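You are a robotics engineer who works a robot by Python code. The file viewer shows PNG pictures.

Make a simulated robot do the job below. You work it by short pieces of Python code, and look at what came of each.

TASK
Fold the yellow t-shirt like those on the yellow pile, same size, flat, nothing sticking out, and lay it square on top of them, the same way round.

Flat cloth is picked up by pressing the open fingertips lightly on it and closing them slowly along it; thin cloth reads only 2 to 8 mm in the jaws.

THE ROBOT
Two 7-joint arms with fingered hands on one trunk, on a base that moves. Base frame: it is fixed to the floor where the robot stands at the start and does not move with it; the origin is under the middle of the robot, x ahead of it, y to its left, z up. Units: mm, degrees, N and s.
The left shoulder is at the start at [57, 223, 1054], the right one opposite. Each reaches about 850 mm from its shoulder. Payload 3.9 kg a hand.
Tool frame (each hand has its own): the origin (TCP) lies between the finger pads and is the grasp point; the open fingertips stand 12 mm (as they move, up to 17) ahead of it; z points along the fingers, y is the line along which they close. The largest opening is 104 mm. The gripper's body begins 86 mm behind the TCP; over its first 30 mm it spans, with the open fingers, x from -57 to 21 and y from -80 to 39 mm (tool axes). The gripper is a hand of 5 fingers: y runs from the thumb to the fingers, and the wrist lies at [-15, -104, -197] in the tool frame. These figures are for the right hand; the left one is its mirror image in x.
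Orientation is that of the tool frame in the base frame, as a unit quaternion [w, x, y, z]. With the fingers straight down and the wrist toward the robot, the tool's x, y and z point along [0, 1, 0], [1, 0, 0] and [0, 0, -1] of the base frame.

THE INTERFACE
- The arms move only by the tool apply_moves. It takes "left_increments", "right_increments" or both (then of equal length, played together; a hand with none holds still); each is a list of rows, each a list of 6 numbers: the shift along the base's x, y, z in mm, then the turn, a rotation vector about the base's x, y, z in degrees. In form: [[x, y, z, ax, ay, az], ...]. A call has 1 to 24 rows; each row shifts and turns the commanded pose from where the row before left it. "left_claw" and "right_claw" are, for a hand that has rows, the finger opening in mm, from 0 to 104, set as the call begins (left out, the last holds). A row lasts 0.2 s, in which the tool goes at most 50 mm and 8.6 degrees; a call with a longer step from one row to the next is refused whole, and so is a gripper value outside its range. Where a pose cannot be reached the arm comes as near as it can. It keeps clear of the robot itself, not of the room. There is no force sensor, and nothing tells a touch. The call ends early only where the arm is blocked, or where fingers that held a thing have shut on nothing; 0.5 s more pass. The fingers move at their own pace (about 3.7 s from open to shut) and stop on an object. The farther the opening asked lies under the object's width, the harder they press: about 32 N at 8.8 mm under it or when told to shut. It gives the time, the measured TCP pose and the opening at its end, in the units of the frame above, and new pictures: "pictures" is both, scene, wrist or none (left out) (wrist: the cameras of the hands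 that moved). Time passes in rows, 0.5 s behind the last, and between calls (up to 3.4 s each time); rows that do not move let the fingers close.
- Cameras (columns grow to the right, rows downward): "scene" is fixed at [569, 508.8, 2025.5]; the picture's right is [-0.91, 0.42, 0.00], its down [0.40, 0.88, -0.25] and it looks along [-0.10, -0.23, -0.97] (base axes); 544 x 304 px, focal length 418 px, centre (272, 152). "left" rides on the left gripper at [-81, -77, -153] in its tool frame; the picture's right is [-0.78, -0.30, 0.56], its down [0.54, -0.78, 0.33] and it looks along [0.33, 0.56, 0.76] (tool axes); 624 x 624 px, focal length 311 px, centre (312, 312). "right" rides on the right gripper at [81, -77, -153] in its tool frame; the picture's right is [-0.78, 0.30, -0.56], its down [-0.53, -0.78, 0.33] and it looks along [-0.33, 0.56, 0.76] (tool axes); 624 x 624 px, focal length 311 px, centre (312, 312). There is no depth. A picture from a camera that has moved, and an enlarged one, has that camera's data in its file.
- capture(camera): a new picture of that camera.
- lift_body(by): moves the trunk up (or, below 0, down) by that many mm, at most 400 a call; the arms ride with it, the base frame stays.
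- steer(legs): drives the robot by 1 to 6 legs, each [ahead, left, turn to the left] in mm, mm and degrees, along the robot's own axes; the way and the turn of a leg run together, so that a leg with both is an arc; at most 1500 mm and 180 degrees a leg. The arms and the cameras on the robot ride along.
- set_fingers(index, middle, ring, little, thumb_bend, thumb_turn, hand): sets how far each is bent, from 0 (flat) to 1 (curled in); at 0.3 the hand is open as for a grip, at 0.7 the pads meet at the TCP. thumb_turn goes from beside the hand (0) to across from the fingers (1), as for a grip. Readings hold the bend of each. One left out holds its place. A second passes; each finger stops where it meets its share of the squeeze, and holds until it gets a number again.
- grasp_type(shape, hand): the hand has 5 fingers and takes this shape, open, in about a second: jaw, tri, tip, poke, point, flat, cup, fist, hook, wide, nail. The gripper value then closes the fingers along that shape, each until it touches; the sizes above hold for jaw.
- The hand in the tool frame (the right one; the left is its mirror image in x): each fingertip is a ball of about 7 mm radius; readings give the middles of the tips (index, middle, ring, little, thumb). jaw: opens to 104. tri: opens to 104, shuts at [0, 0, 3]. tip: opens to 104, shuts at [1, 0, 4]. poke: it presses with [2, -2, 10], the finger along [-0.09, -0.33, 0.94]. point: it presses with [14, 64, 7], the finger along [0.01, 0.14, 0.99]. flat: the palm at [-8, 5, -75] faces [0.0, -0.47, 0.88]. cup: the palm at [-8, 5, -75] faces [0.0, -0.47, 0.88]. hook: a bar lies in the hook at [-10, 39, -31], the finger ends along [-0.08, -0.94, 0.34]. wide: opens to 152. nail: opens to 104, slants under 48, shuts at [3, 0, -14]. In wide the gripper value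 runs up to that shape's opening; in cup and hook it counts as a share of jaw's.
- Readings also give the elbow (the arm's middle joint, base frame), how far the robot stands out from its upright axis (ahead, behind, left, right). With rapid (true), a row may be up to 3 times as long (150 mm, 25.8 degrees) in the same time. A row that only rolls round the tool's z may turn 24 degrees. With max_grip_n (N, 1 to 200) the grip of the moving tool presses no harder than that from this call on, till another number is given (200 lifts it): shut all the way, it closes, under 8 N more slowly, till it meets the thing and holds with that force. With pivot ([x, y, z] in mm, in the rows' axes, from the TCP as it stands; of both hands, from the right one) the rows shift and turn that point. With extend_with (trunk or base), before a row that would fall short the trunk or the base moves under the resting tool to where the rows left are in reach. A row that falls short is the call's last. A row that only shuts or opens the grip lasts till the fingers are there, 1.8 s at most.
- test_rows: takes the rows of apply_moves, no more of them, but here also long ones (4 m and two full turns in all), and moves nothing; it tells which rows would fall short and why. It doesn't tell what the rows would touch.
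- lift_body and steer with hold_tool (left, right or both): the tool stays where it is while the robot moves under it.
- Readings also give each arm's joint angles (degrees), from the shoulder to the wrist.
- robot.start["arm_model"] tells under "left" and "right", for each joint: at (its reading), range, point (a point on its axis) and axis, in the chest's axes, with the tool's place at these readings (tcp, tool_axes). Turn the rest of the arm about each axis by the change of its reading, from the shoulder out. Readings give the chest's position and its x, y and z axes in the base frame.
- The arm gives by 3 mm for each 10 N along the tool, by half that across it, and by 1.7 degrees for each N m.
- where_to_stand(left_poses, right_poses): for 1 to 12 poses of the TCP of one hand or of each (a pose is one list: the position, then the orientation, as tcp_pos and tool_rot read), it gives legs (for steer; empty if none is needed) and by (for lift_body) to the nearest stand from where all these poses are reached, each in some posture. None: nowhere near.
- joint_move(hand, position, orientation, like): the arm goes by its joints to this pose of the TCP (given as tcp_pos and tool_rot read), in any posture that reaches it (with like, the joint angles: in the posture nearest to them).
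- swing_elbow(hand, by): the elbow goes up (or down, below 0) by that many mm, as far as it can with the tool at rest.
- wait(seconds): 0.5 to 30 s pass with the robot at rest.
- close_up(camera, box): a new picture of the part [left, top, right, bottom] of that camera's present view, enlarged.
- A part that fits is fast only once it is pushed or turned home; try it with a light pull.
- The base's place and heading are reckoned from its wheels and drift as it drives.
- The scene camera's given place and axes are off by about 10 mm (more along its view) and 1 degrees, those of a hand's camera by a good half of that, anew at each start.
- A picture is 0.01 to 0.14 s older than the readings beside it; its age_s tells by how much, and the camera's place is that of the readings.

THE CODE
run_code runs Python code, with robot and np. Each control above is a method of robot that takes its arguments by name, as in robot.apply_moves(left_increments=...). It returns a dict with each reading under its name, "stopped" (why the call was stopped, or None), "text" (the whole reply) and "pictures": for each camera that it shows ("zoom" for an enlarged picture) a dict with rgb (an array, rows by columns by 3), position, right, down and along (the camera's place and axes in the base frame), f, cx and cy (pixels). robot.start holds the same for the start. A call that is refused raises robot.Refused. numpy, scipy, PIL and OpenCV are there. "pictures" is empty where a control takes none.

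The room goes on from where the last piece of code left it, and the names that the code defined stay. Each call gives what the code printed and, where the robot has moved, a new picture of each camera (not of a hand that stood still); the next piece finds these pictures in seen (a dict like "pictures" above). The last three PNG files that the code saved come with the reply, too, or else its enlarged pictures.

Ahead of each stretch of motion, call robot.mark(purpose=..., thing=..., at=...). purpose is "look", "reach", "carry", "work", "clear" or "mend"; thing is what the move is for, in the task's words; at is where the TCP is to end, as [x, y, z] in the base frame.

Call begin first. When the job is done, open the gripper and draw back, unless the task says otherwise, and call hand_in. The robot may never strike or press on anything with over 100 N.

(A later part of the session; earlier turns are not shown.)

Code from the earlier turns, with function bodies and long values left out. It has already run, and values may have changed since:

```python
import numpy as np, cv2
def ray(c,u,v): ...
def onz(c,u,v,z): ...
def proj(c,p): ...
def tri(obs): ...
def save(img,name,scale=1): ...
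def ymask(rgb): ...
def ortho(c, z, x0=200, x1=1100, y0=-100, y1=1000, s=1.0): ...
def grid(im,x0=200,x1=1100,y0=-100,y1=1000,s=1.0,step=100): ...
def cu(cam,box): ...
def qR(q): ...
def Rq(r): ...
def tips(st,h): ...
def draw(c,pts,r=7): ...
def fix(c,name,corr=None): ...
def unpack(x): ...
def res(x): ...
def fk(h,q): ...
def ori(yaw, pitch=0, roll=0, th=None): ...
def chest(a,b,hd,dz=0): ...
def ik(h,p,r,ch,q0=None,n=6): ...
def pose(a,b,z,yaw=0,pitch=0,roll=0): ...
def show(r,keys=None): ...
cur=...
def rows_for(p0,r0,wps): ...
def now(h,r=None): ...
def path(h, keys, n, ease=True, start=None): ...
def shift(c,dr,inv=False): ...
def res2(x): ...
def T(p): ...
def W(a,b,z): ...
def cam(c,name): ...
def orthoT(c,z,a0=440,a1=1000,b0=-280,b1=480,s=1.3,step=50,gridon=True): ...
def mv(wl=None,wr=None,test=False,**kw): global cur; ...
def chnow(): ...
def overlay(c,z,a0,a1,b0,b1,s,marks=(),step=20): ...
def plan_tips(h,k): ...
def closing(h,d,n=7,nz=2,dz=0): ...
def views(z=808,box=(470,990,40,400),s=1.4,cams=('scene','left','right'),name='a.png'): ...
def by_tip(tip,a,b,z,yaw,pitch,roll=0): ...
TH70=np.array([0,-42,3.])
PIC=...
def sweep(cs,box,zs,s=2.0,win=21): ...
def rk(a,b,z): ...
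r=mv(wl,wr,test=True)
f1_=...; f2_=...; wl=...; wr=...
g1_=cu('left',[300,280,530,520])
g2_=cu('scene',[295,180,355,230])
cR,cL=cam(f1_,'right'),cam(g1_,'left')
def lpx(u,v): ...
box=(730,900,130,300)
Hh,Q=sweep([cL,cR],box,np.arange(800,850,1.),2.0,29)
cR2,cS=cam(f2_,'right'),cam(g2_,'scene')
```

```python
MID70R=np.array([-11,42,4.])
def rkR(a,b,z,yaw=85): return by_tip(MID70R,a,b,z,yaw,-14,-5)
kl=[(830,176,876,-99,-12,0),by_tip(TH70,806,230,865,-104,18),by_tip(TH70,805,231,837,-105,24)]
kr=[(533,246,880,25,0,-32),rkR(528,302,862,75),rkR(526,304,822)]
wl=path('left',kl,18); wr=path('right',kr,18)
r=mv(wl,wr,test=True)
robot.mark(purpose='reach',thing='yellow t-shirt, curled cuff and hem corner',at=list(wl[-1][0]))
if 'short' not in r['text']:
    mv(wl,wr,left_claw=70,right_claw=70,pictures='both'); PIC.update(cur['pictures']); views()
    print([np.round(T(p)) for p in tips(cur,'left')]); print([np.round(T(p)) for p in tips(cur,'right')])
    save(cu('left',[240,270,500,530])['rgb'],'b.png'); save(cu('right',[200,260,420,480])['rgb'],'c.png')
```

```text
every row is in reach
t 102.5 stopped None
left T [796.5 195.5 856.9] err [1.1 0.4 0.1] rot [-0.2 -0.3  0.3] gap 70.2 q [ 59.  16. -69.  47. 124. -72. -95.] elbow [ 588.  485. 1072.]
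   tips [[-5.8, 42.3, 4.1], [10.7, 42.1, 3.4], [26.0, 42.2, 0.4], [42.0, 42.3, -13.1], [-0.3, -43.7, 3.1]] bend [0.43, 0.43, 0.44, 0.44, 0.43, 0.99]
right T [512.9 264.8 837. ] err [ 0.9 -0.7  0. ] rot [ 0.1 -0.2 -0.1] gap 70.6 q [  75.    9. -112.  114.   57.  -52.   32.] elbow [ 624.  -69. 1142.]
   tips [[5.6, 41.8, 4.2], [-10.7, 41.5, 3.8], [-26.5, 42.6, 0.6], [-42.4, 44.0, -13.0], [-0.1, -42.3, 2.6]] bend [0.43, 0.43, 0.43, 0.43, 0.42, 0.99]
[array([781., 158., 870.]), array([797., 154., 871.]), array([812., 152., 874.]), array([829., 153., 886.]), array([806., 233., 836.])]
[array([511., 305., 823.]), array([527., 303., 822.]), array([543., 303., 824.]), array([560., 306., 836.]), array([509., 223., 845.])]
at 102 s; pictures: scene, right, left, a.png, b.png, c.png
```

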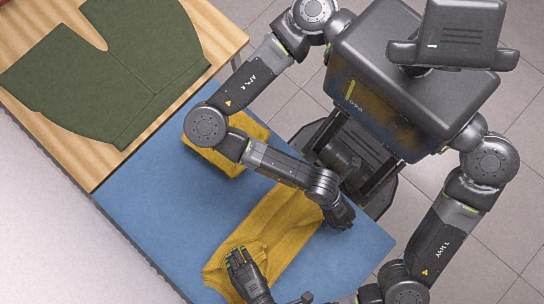

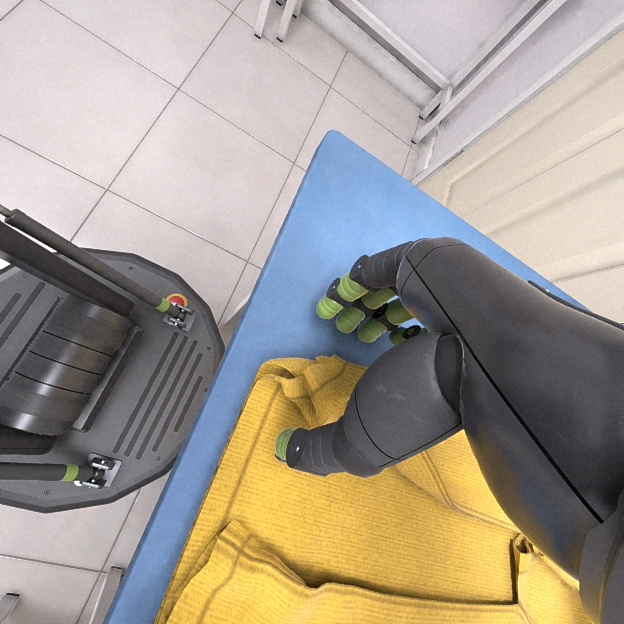

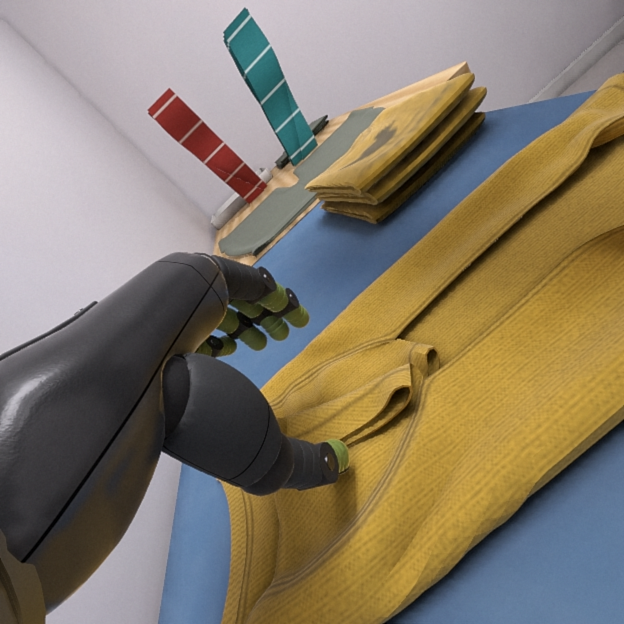

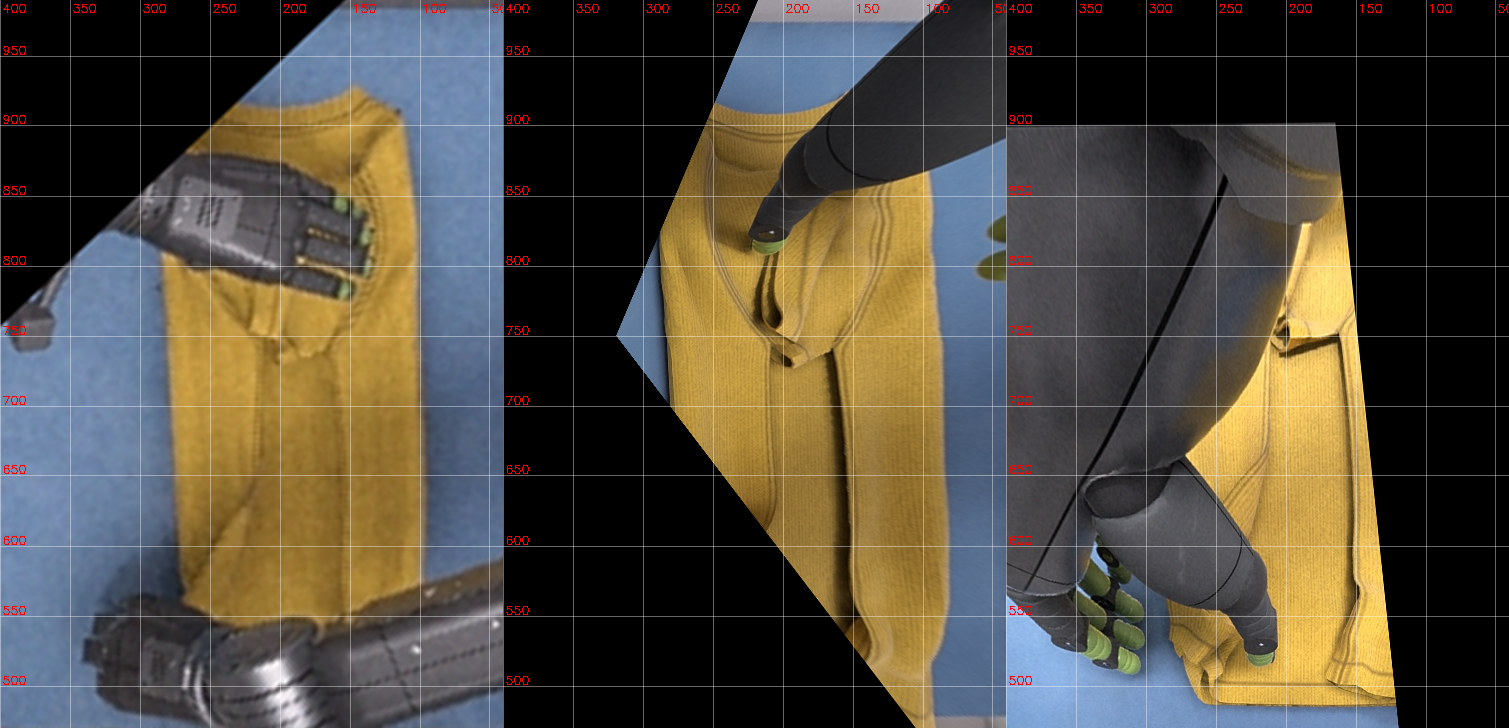

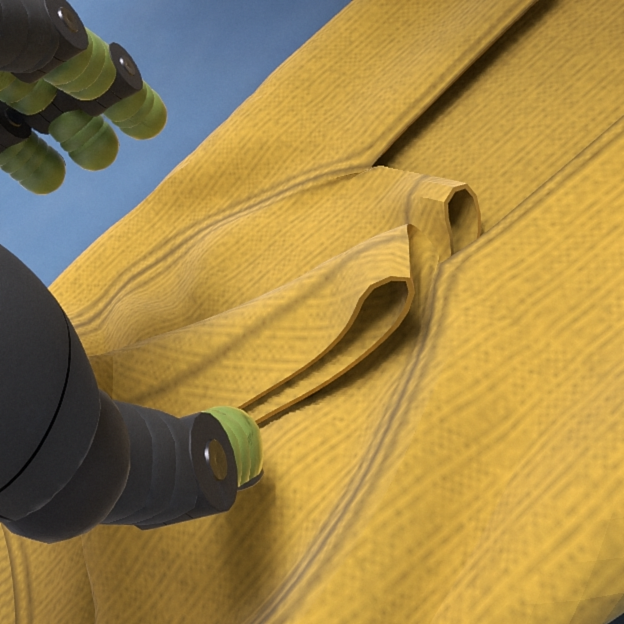

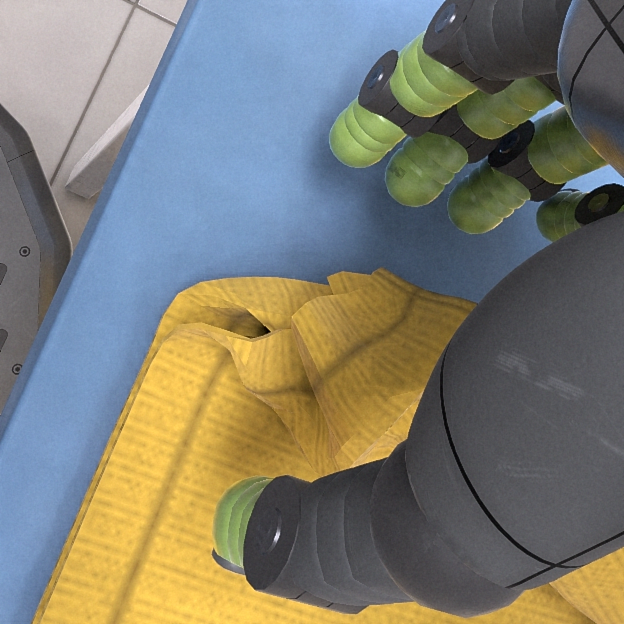

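```python
h1_=cu('left',[260,300,460,500])
Hh,Q=sweep([cam(g1_,'left'),cam(h1_,'left')],box,np.arange(800,850,.7),3.0,29)
print('   ',' '.join('%4d'%b for b in range(290,130,-10)))
for a in range(860,730,-10):
    print(a,' '.join(('%4d'%Hh[int((900-a)*3),int((300-b)*3)] if Q[int((900-a)*3),int((300-b)*3)]>.55 else '   .') for b in range(290,130,-10)))
```

```text
290  280  270  260  250  240  230  220  210  200  190  180  170  160  150  140
860    .    .    .    .    .    .    .    .    .    .    .    .  816  832    .    .
850    .    .    .    .    .    .    .    .    .    .    .    .    .  844    .    .
840    .    .    .    .    .    .    .    .    .    .    .    .    .    .  849    .
830    .    .    .    .    .    .    .    .    .    .    .    .    .    .    .    .
820    .    .    .    .    .    .    .    .    .    .    .    .    .    .    .  809
810    .    .    .    .    .    .    .    .    .  825    .  840    .    .    .  808
800    .    .    .    .    .    .    .    .  800  825    .    .    .    .    .  812
790    .    .    .    .    .    .    .    .    .  825  821    .  808    .  811    .
780    .    .    .    .  817    .    .    .    .  825    .    .  808  801    .    .
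770    .    .    .    .    .    .    .    .    .    .    .    .  808    .    .    .
760    .  817  816  816    .    .    .    .    .    .    .  808    .    .    .    .
750    .    .    .  816  816  815  849    .    .    .    .    .    .    .    .    .
740    .    .    .    .  815  815  814  814    .    .    .    .    .    .    .    .
at 102 s; pictures: 172_zoom.png
```

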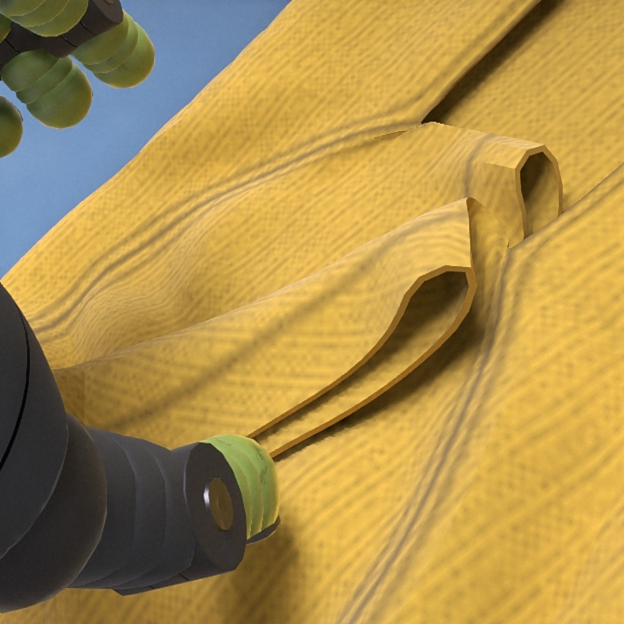

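```python
th_=lambda a,b,z: by_tip(TH70,a,b,z,-105,24)
kl=[th_(803,224,828.5),th_(797,205,827),th_(786,170,825),th_(778,146,824.5)]
kr=[rkR(527,288,827),rkR(527,265,826),rkR(524,240,822.5)]
wl=path('left',kl,10); wr=path('right',kr,10)
r=mv(wl,wr,test=True)
robot.mark(purpose='work',thing='yellow t-shirt, smooth the left flap',at=list(wl[-1][0]))
if 'short' not in r['text']:
    mv(wl,wr,pictures='both'); PIC.update(cur['pictures']); views()
    save(cu('left',[240,300,500,560])['rgb'],'b.png'); save(cu('right',[200,240,420,460])['rgb'],'c.png')
```

```text
every row is in reach
t 105.3 stopped None
left T [769.3 109.9 844.2] err [ 0.9 -0.2 -0.1] rot [-0.2 -0.3  0.3] gap 70.2 q [ 57.   9. -72.  50. 121. -63. -90.] elbow [ 587.  446. 1060.]
   tips [[-5.8, 42.3, 4.1], [10.7, 42.1, 3.4], [26.0, 42.2, 0.4], [42.0, 42.3, -13.1], [-0.3, -43.7, 3.1]] bend [0.43, 0.43, 0.44, 0.44, 0.43, 0.99]
right T [510.8 200.3 837.4] err [ 0.8 -1.2 -0.1] rot [ 0.1 -0.2 -0.1] gap 70.6 q [  77.   20. -116.  122.   54.  -50.   30.] elbow [ 614. -132. 1153.]
   tips [[5.6, 41.8, 4.2], [-10.7, 41.5, 3.8], [-26.5, 42.6, 0.6], [-42.4, 44.0, -13.0], [-0.1, -42.3, 2.6]] bend [0.43, 0.43, 0.43, 0.43, 0.42, 0.99]
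at 105 s; pictures: scene, right, left, a.png, b.png, c.png
```

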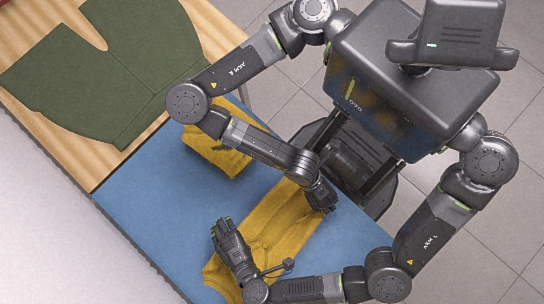

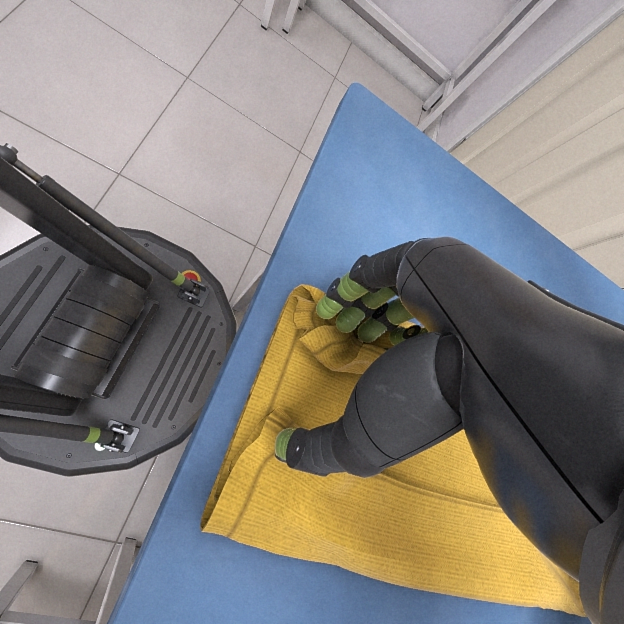

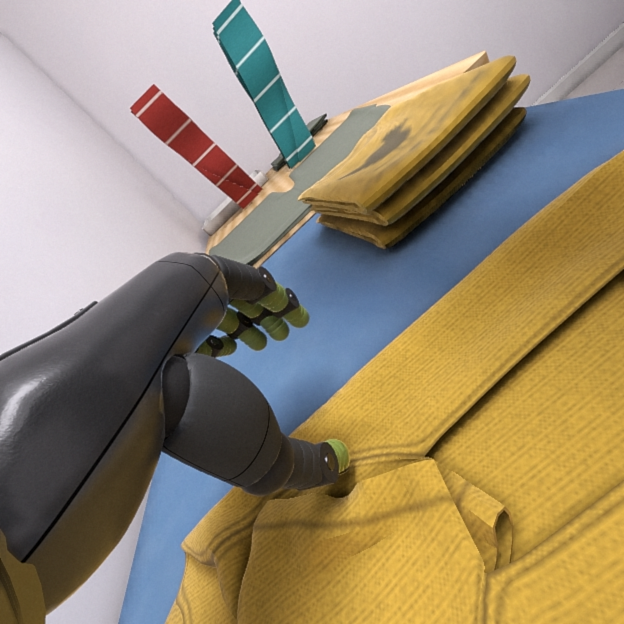

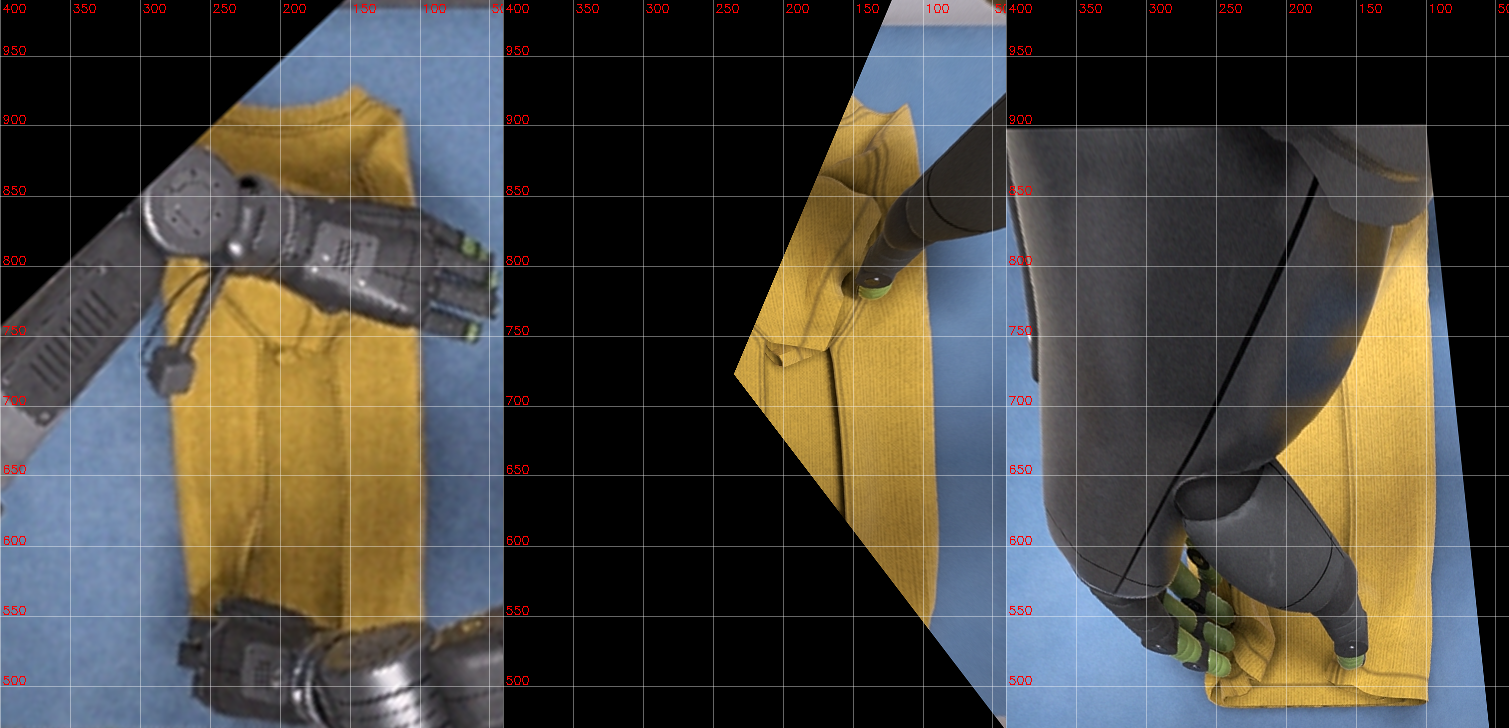

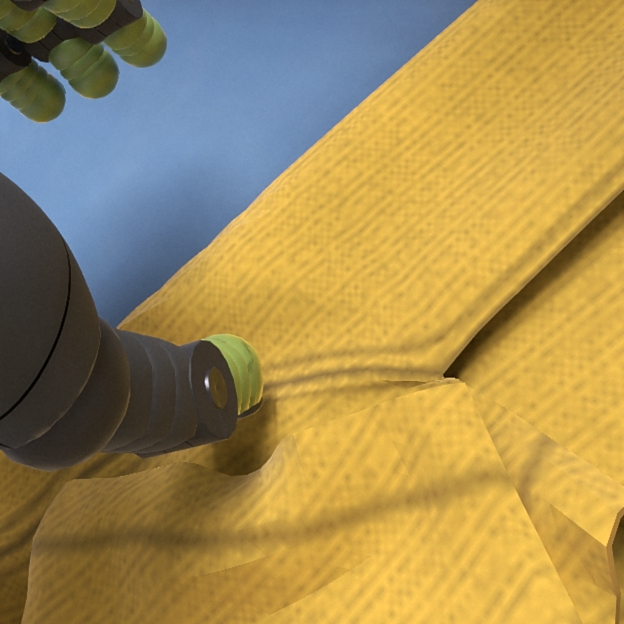

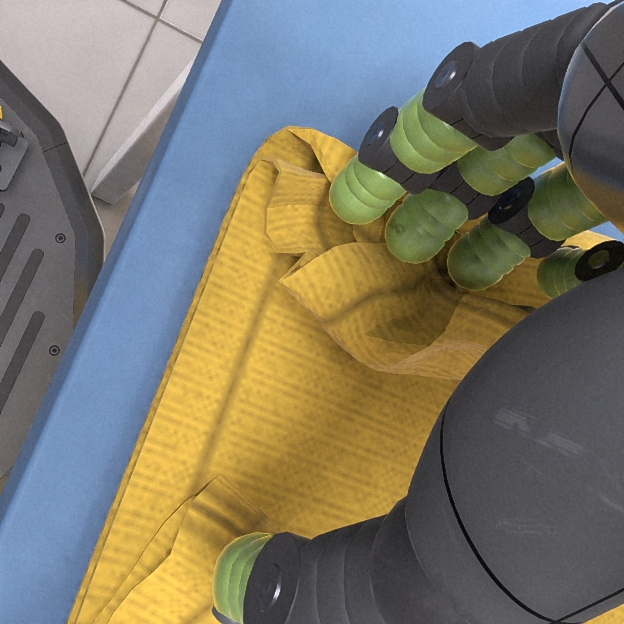

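```python
kl=[(765,105,880,-100,18,0),(760,230,930,-75,6,0),(720,340,930,-55,0,0)]
kr=[rkR(522,218,821.5),rkR(520,196,820.5)]
wl=path('left',kl,12); wr=path('right',kr,12)
r=mv(wl,wr,test=True)
robot.mark(purpose='work',thing='yellow t-shirt, smooth the left hem corner',at=list(wr[-1][0]))
if 'short' not in r['text']:
    mv(wl,wr,left_claw=40,pictures='both'); PIC.update(cur['pictures']); views()
    save(cu('right',[200,200,420,420])['rgb'],'c.png')
```

```text
every row is in reach
t 108.9 stopped None
left T [720.6 340.8 929.4] err [ 0.6  0.8 -0.6] rot [ 0.1 -0.1 -0. ] gap 40.6 q [ 77.  57. -94. 114.  74. -43.   5.] elbow [ 501.  677. 1187.]
   tips [[-6.3, 27.0, 4.7], [10.7, 26.9, 4.1], [27.3, 27.9, 0.2], [41.8, 30.3, -11.3], [0.1, -28.1, 2.9]] bend [0.55, 0.54, 0.55, 0.55, 0.55, 1.0]
right T [507.  157.4 834.9] err [ 1.  -0.1 -0.6] rot [ 0.1 -0.2 -0.1] gap 70.6 q [  78.   28. -118.  127.   52.  -48.   28.] elbow [ 598. -176. 1159.]
   tips [[5.6, 41.8, 4.2], [-10.7, 41.5, 3.8], [-26.5, 42.6, 0.6], [-42.4, 44.0, -13.0], [-0.1, -42.3, 2.6]] bend [0.43, 0.43, 0.43, 0.43, 0.42, 0.99]
at 109 s; pictures: scene, right, left, a.png, c.png
```

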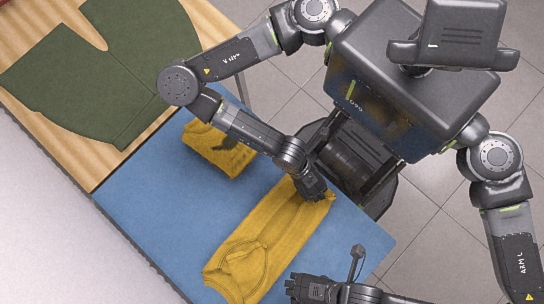

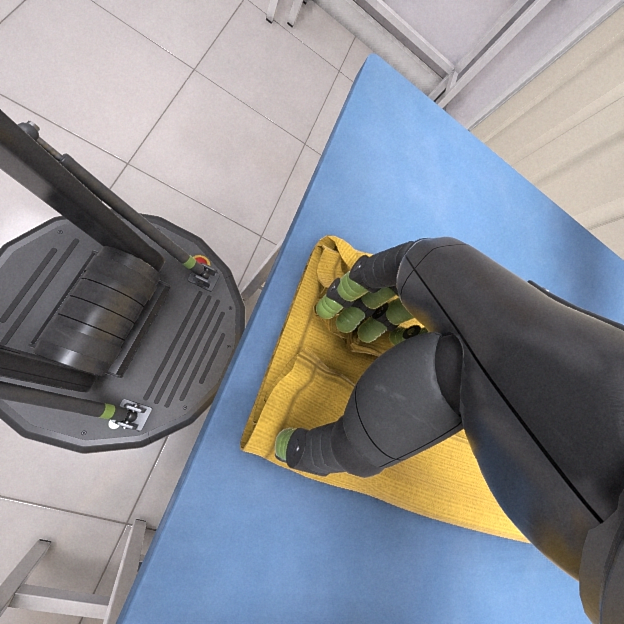

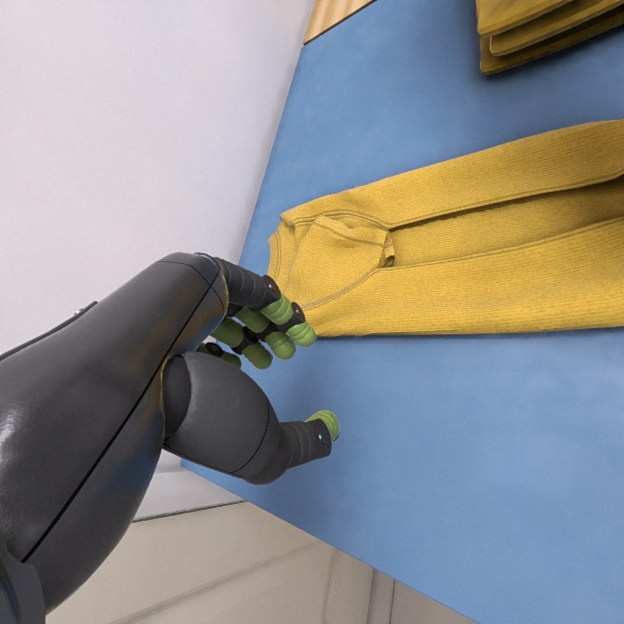

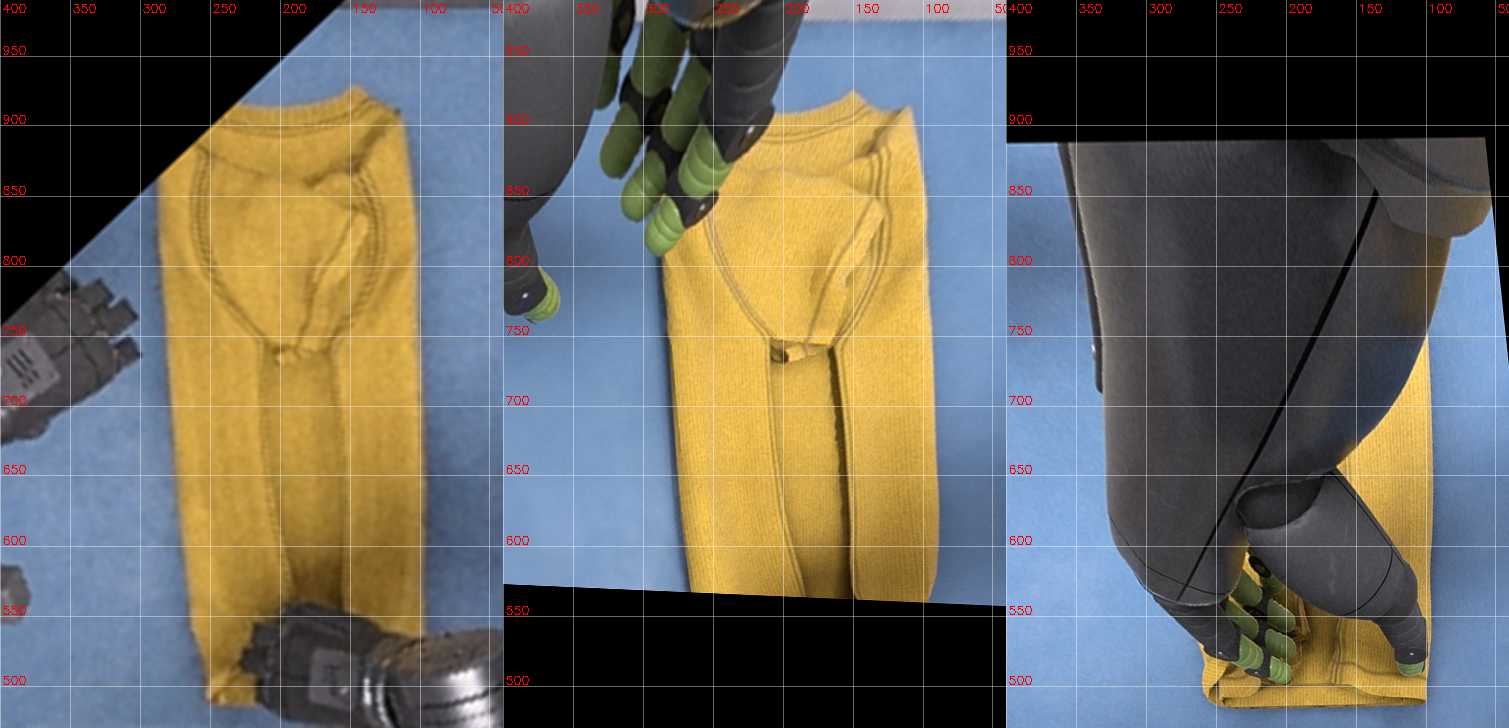

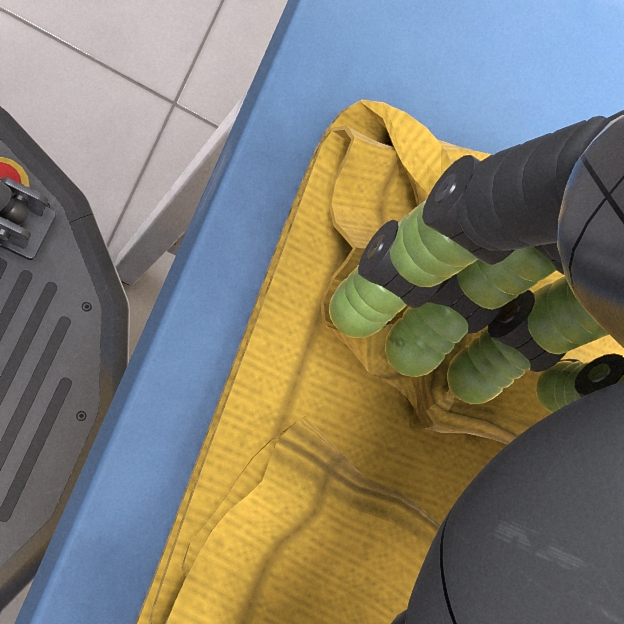

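```python
kr=[(506,152,865,83,-10,0),(515,110,895,65,-2,0)]
kl=[(620,345,925,-52,0,0)]
wl=path('left',kl,8); wr=path('right',kr,8)
r=mv(wl,wr,test=True)
robot.mark(purpose='reach',thing='yellow t-shirt, hem',at=list(wr[-1][0]))
if 'short' not in r['text']:
    mv(wl,wr,right_claw=40,pictures='both'); PIC.update(cur['pictures']); views(z=810,box=(460,680,70,310),s=2.1)
    i1_=cu('scene',[290,170,350,220]); save(i1_['rgb'],'b.png',1.5)
    u=proj(cam(PIC['left'],'left'),W(520,220,812)); print(u)
    i2_=cu('left',[u[0]-70,u[1]-70,min(624,u[0]+70),u[1]+70]); save(i2_['rgb'],'c.png')
```

```text
right hand would fall short: row 8 (row 8: joint 4 at its end (1 is at the shoulder); short by 8.0 mm and 2.0 degrees; no clear posture reaches the last pose from here; it does with the base -71.0 mm ahead and 71.0 to the left; it does with the tool turned by [-15.0, 1.0, 0.0] degrees about the base axes; with extend_with the robot looks for a place from which the rows are in reach)
at 109 s; pictures: scene
```

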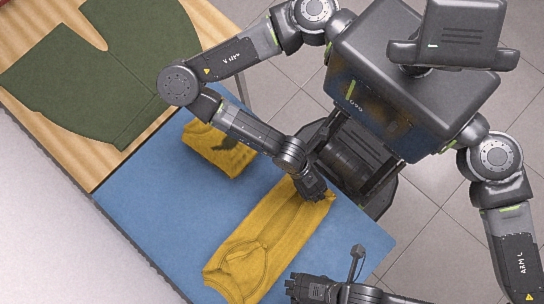

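```python
kr=[(508,153,860,84,-12,0),(530,122,872,78,-8,0)]
kl=[(630,340,915,-52,0,0)]
wl=path('left',kl,7); wr=path('right',kr,7)
r=mv(wl,wr,test=True)
robot.mark(purpose='reach',thing='yellow t-shirt, hem',at=list(wr[-1][0]))
if 'short' not in r['text']:
    mv(wl,wr,right_claw=40,pictures='both'); PIC.update(cur['pictures']); views(z=810,box=(460,680,70,310),s=2.1)
    i1_=cu('scene',[290,170,350,220]); save(i1_['rgb'],'b.png',1.5)
    u=proj(cam(PIC['right'],'right'),W(520,220,812)); print(u,proj(cam(PIC['left'],'left'),W(520,220,812)))
    i2_=cu('right',[u[0]-70,u[1]-70,min(624,u[0]+70),u[1]+70]); save(i2_['rgb'],'c.png')
```

```text
every row is in reach
t 111.4 stopped None
left T [630.2 340.5 914.2] err [ 0.2  0.5 -0.8] rot [-0.1 -0.3 -0.3] gap 40.6 q [ 69.  66. -94. 132.  53. -44.  24.] elbow [ 455.  702. 1176.]
   tips [[-6.3, 27.0, 4.7], [10.7, 26.9, 4.1], [27.3, 27.9, 0.2], [41.8, 30.3, -11.3], [0.1, -28.1, 2.9]] bend [0.55, 0.54, 0.55, 0.55, 0.55, 1.0]
right T [530.1 121.3 872.1] err [ 0.1 -0.7  0.1] rot [-0.2  0.1  0.1] gap 39.4 q [  82.   42. -118.  136.   46.  -46.   30.] elbow [ 562. -240. 1184.]
   tips [[6.2, 27.1, 4.6], [-9.7, 27.3, 4.3], [-27.0, 28.3, -0.2], [-43.0, 28.7, -12.5], [0.2, -28.1, 2.9]] bend [0.55, 0.55, 0.54, 0.55, 0.55, 1.0]
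[294.31737772 255.78482463] [552.19319146 263.07706847]
at 111 s; pictures: scene, right, left, a.png, b.png, c.png
```

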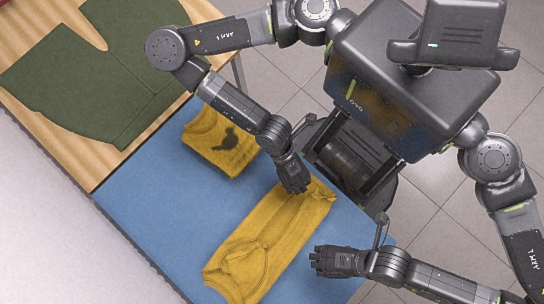

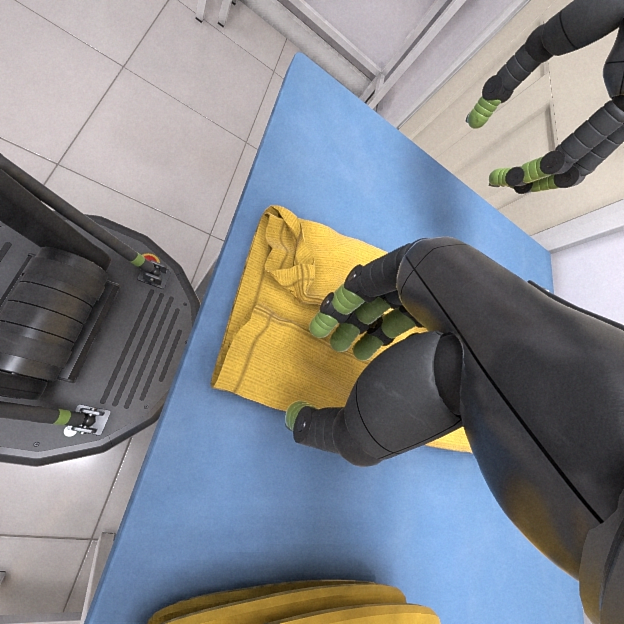

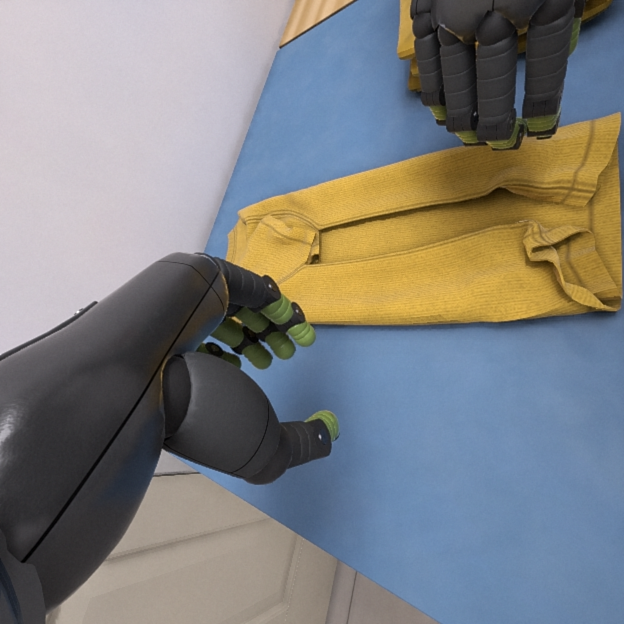

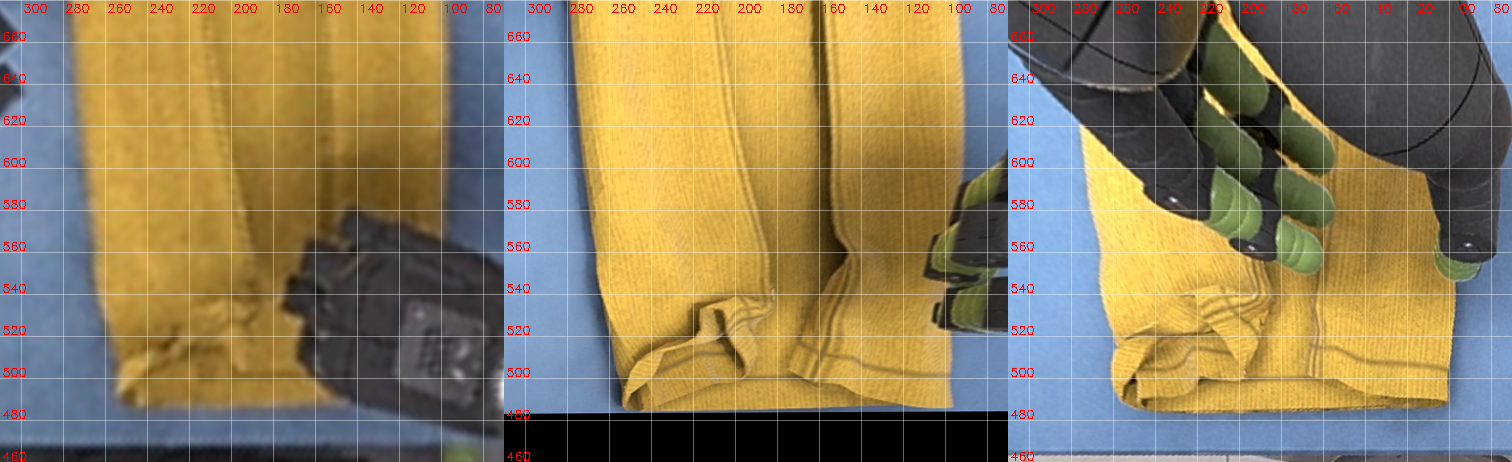

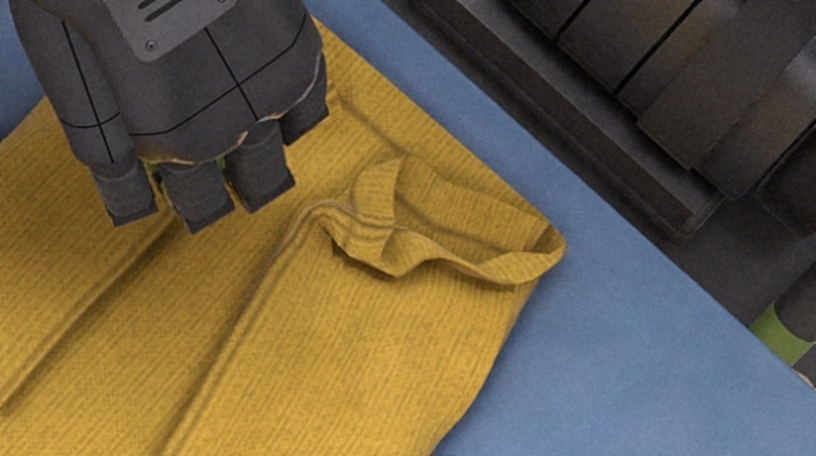

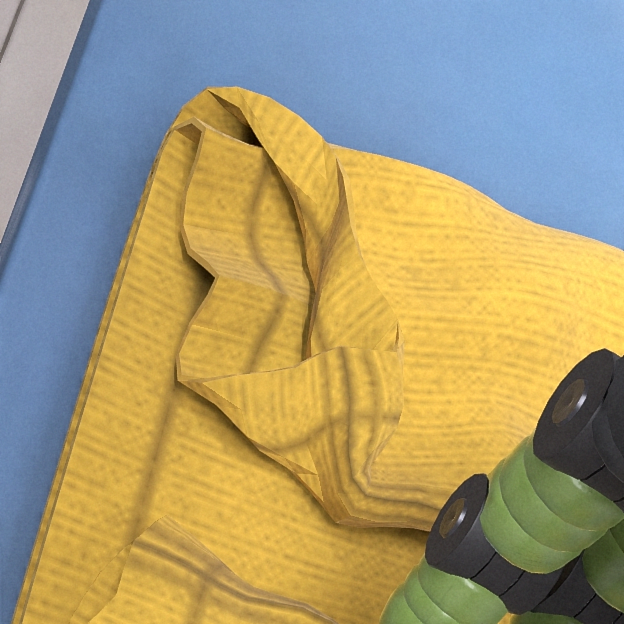

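```python
i3_=cu('left',[504,200,624,320])
cR,cL,cS=cam(i2_,'right'),cam(i3_,'left'),cam(i1_,'scene')
for n,o in {'seam end':[(cR,345,348),(cS,392/1.5,228/1.5)],'back hem kink':[(cR,178,379),(cS,404/1.5,155/1.5)],'seam bend':[(cR,352,495),(cS,318/1.5,208/1.5)],'fold top':[(cR,212,90),(cS,565/1.5,240/1.5)]}.items():
    p,e=tri(o); print(n,np.round(T(p),1),e)
box=(480,640,170,290)
Hh,Q=sweep([cR,cS],box,np.arange(800,845,.7),3.0,33)
print('   ',' '.join('%4d'%b for b in range(280,170,-10)))
for a in range(600,480,-10):
    print(a,' '.join(('%4d'%Hh[int((640-a)*3),int((290-b)*3)] if Q[int((640-a)*3),int((290-b)*3)]>.5 else '   .') for b in range(280,170,-10)))
```

```text
seam end [523.8 209.2 823.3] [array([0.2, 0.3]), array([ 0.1, -0. ])]
back hem kink [500.4 196.3 808.8] [array([2.6, 4.7]), array([ 1.9, -0.3])]
seam bend [534.6 186.7 816. ] [array([-1.6, -4. ]), array([-1.7, -0. ])]
fold top [488.1 251.5 815.8] [array([-0.9, -1.4]), array([-0.6,  0.2])]
     280  270  260  250  240  230  220  210  200  190  180
600    .    .    .    .    .    .    .    .    .    .    .
590    .    .  823    .    .    .    .    .    .    .    .
580    .  834    .    .    .    .    .    .    .    .    .
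570  842    .    .  822    .    .    .    .    .    .    .
560    .    .  811    .  822    .  816    .    .    .    .
550    .  811    .    .    .    .    .    .    .    .    .
540    .  812  813    .    .    .    .    .    .    .    .
530    .    .  814  812  811    .    .    .  820    .    .
520    .    .  813    .    .    .    .    .    .    .  805
510    .    .    .    .    .    .  822  809    .    .  805
500    .    .  818    .    .  809    .    .    .  805  805
490    .    .  816    .    .    .    .  807  807  807  807
at 111 s; pictures: 189_zoom.png
```

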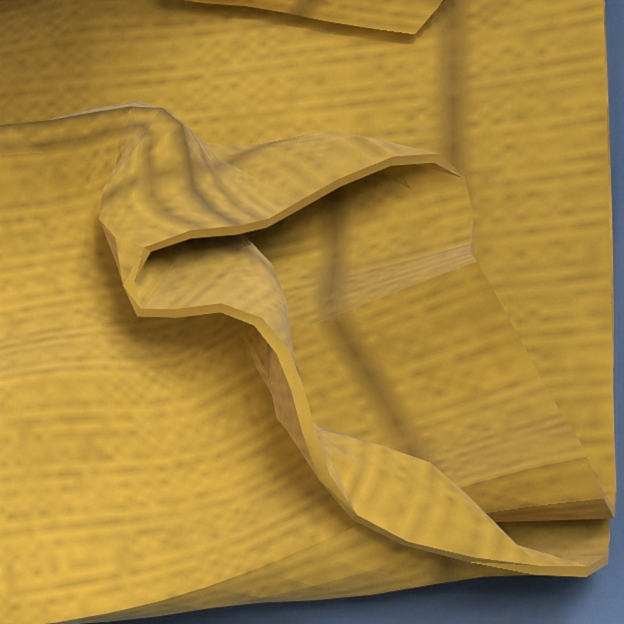

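```python
def rk2(a,b,z,yaw=48): return by_tip(MID70R,a,b,z,yaw,-14,-5)
wr=path('right',[rk2(556,232,862,55),rk2(549,232,828)],9)
wr2=path('right',[rk2(533,216,822.5),rk2(510,193,820.5),rk2(490,173,820.5)],9,start=wr[-1])
r=mv(None,wr+wr2,test=True)
```

```text
every row is in reach
at 111 s; pictures: scene
```

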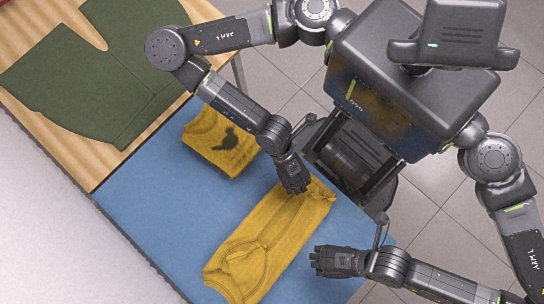

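```python
robot.mark(purpose='mend',thing='yellow t-shirt, left hem corner',at=list(wr2[-1][0]))
mv(None,wr+wr2,right_claw=66,pictures='both'); PIC.update(cur['pictures']); PIC['left']=robot.capture(camera='left')['pictures']['left']
views(z=810,box=(460,680,70,310),s=2.1)
save(cu('left',[484,170,624,330])['rgb'],'b.png'); save(cu('scene',[290,170,350,220])['rgb'],'c.png',1.5)
```

```text
t 116.0 stopped None
right T [456.2 150.6 835.4] err [ 0.5 -0.1 -0.1] rot [ 0.1  0.  -0. ] gap 67.1 q [  63.   31. -116.  139.   24.  -73.   75.] elbow [ 564. -187. 1092.]
   tips [[6.3, 40.0, 3.8], [-10.5, 40.2, 4.0], [-27.0, 40.4, 0.5], [-42.1, 42.0, -11.8], [0.5, -40.3, 2.3]] bend [0.45, 0.44, 0.45, 0.44, 0.44, 0.99]
at 116 s; pictures: scene, right, a.png, b.png, c.png
```

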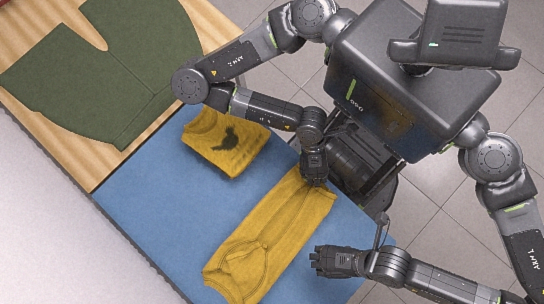

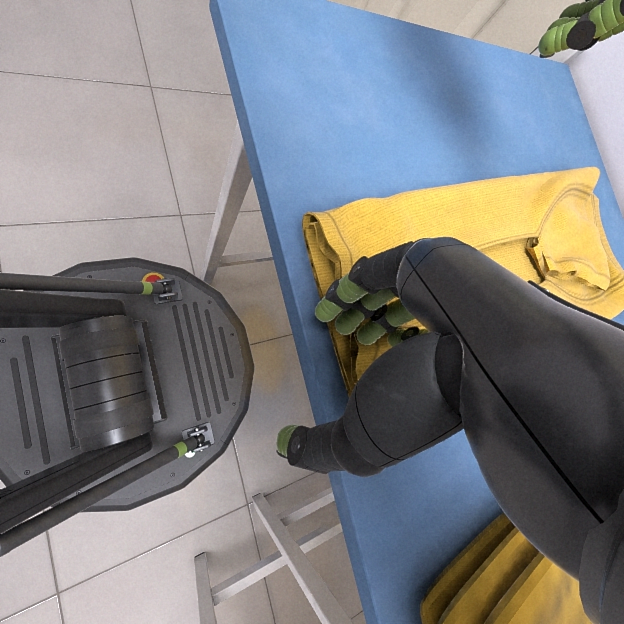

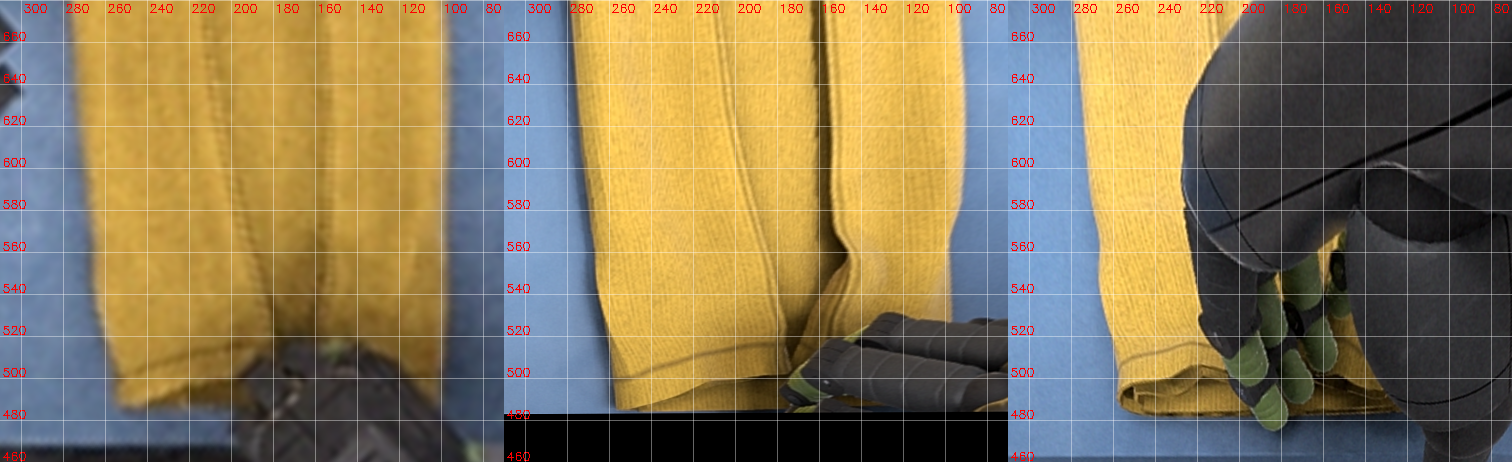

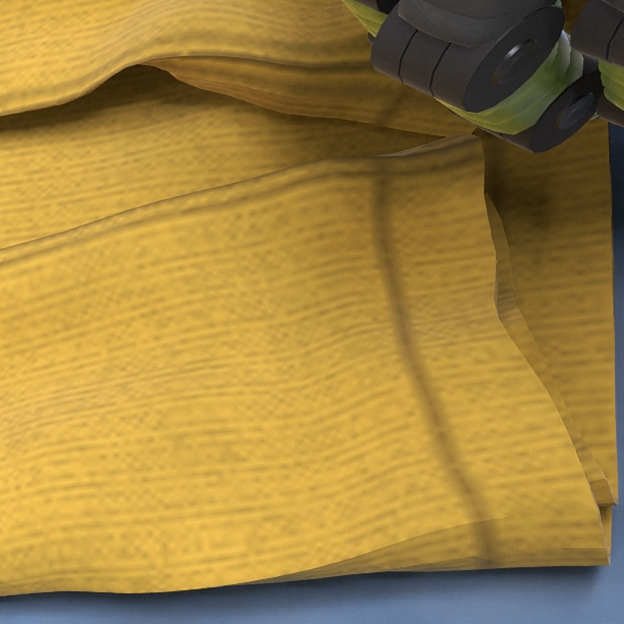

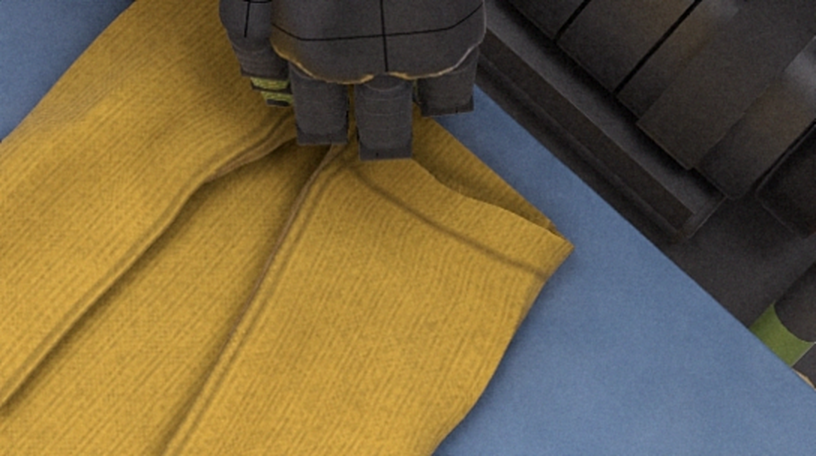

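```python
gR=(520,122,822,8,5,-17); gL=(520,240,822,-8,5,17)
kr=[(460,146,868,44,-10,-6),(505,122,862,16,2,-15),(520,122,848,8,5,-17)]
kl=[(590,300,890,-30,3,10),(520,240,848,-8,5,17)]
wl=path('left',kl,14); wr=path('right',kr,14)
L_=wl+path('left',[gL],2,start=wl[-1]); R_=wr+path('right',[gR],2,start=wr[-1])
for a,z,db,p in [(548,850,0,5),(590,900,2,0),(660,922,6,-8),(730,910,10,-16),(800,868,13,-24)]:
    L_.append((W(a,238+db,z),ori(-8,p,17))); R_.append((W(a,124+db,z),ori(8,p,-17)))
r=mv(L_,R_,test=True)
```

```text
right hand would fall short: row 3, 4, 5, 6, 7, 8, 9, 10, 11, 12 (row 3: joint 4 at its end (1 is at the shoulder); short by 8.0 mm and 2.0 degrees; another posture of the arm reaches the last pose; with extend_with the robot looks for a place from which the rows are in reach)
at 116 s; pictures: scene
```

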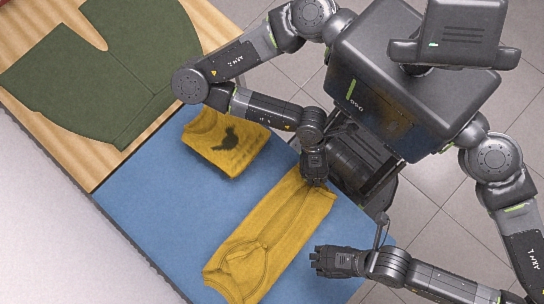

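```python
kr=[(470,151,850,46,-13,-6),(515,138,856,30,-6,-10),(521,122,842,8,5,-17)]
kl=[(595,290,885,-32,2,10),(521,240,842,-8,5,17)]
wl=path('left',kl,14); wr=path('right',kr,14)
L_=wl+path('left',[gL],2,start=wl[-1]); R_=wr+path('right',[gR],2,start=wr[-1])
for a,z,db,p in [(548,850,0,5),(590,900,2,0),(660,922,6,-8),(730,910,10,-16),(800,868,13,-24)]:
    L_.append((W(a,238+db,z),ori(-8,p,17))); R_.append((W(a,124+db,z),ori(8,p,-17)))
r=mv(L_,R_,test=True)
```

```text
every row is in reach
at 116 s; pictures: scene
```

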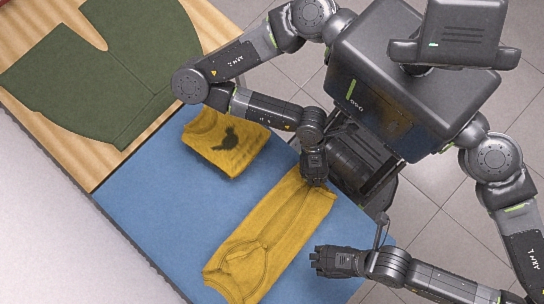

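```python
def body(h,p,r):
    s=1 if h=='right' else -1
    pts=[([81*s,-77,-153],22),([50*s,-85,-165],10),([20*s,-90,-175],12),([-15*s,-104,-197],48),([-15*s,-60,-150],42),([-15*s,-20,-110],40),([10*s,5,-85],16),([-42*s,5,-85],16),([10*s,40,-45],12),([-45*s,40,-50],12),([6*s,28,0],9),([-43*s,28,-12],9),([0,-28,0],9),([3*s,-45,-60],20)]
    return np.array([p+r.apply(q) for q,_ in pts]),np.array([k for _,k in pts])
def clear(wl,wr):
    out=[]
    for (pl,rl),(pr,rr) in zip(wl,wr):
        A,ra=body('left',pl,rl); B,rb=body('right',pr,rr)
        out.append((np.linalg.norm(A[:,None]-B[None],axis=2)-ra[:,None]-rb[None]).min())
    return np.round(out)
cl=clear(L_,R_); print(cl)
robot.mark(purpose='reach',thing='yellow t-shirt, hem corners',at=list(wr[-1][0]))
if cl.min()>8:
    mv(wl,wr,left_claw=44,right_claw=44,pictures='both'); PIC.update(cur['pictures'])
    save(np.hstack([overlay(cam(PIC['left'],'left'),808,460,640,80,290,3,np.r_[plan_tips('left',gL),plan_tips('right',gR)]),overlay(cam(PIC['right'],'right'),808,460,640,80,290,3,np.r_[plan_tips('left',gL),plan_tips('right',gR)])]),'b.png')
    print([np.round(T(p)) for p in tips(cur,'left')]); print([np.round(T(p)) for p in tips(cur,'right')])
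```

```text
[173. 161. 148. 135. 121. 110. 100.  86.  74.  62.  53.  45.  39.  35.
  35.  35.  31.  27.  20.  13.   6.]
at 116 s; pictures: none, as the robot has not moved
```

```python
robot.mark(purpose='reach',thing='yellow t-shirt, hem corners',at=list(wr[-1][0]))
mv(wl,wr,left_claw=44,right_claw=44,pictures='both'); PIC.update(cur['pictures'])
pt=np.r_[plan_tips('left',gL),plan_tips('right',gR)]
save(np.hstack([overlay(cam(PIC['left'],'left'),808,460,640,80,290,3,pt),overlay(cam(PIC['right'],'right'),808,460,640,80,290,3,pt)]),'b.png')
print(np.round([T(p) for p in pt]))
```

```text
t 120.0 stopped None
left T [521.5 240.9 841.2] err [ 0.5  0.9 -0.8] rot [ 0.3 -0.1 -0.1] gap 43.7 q [ 27.  46. -91. 140. -16. -76.  94.] elbow [ 419.  631. 1015.]
   tips [[-6.3, 29.0, 4.8], [11.2, 29.1, 4.5], [27.1, 30.2, -0.1], [42.2, 30.9, -11.5], [-0.2, -29.4, 2.9]] bend [0.53, 0.53, 0.53, 0.53, 0.53, 1.0]
right T [522.  121.5 841.6] err [ 1.  -0.5 -0.4] rot [ 0.1 -0.3  0.1] gap 42.5 q [  43.   47. -108.  141.  -17.  -76.  106.] elbow [ 464. -263. 1055.]
   tips [[6.3, 29.6, 3.9], [-11.0, 28.7, 3.7], [-27.1, 30.5, 0.9], [-42.1, 31.4, -12.5], [0.0, -30.2, 3.1]] bend [0.53, 0.53, 0.53, 0.53, 0.54, 1.0]
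[[548. 229. 822.]
 [551. 245. 817.]
 [554. 261. 817.]
 [557. 279. 823.]
 [491. 243. 817.]
 [548. 133. 823.]
 [550. 117. 818.]
 [554. 101. 816.]
 [557.  83. 824.]
 [490. 119. 816.]]
at 120 s; pictures: scene, right, left, b.png
```

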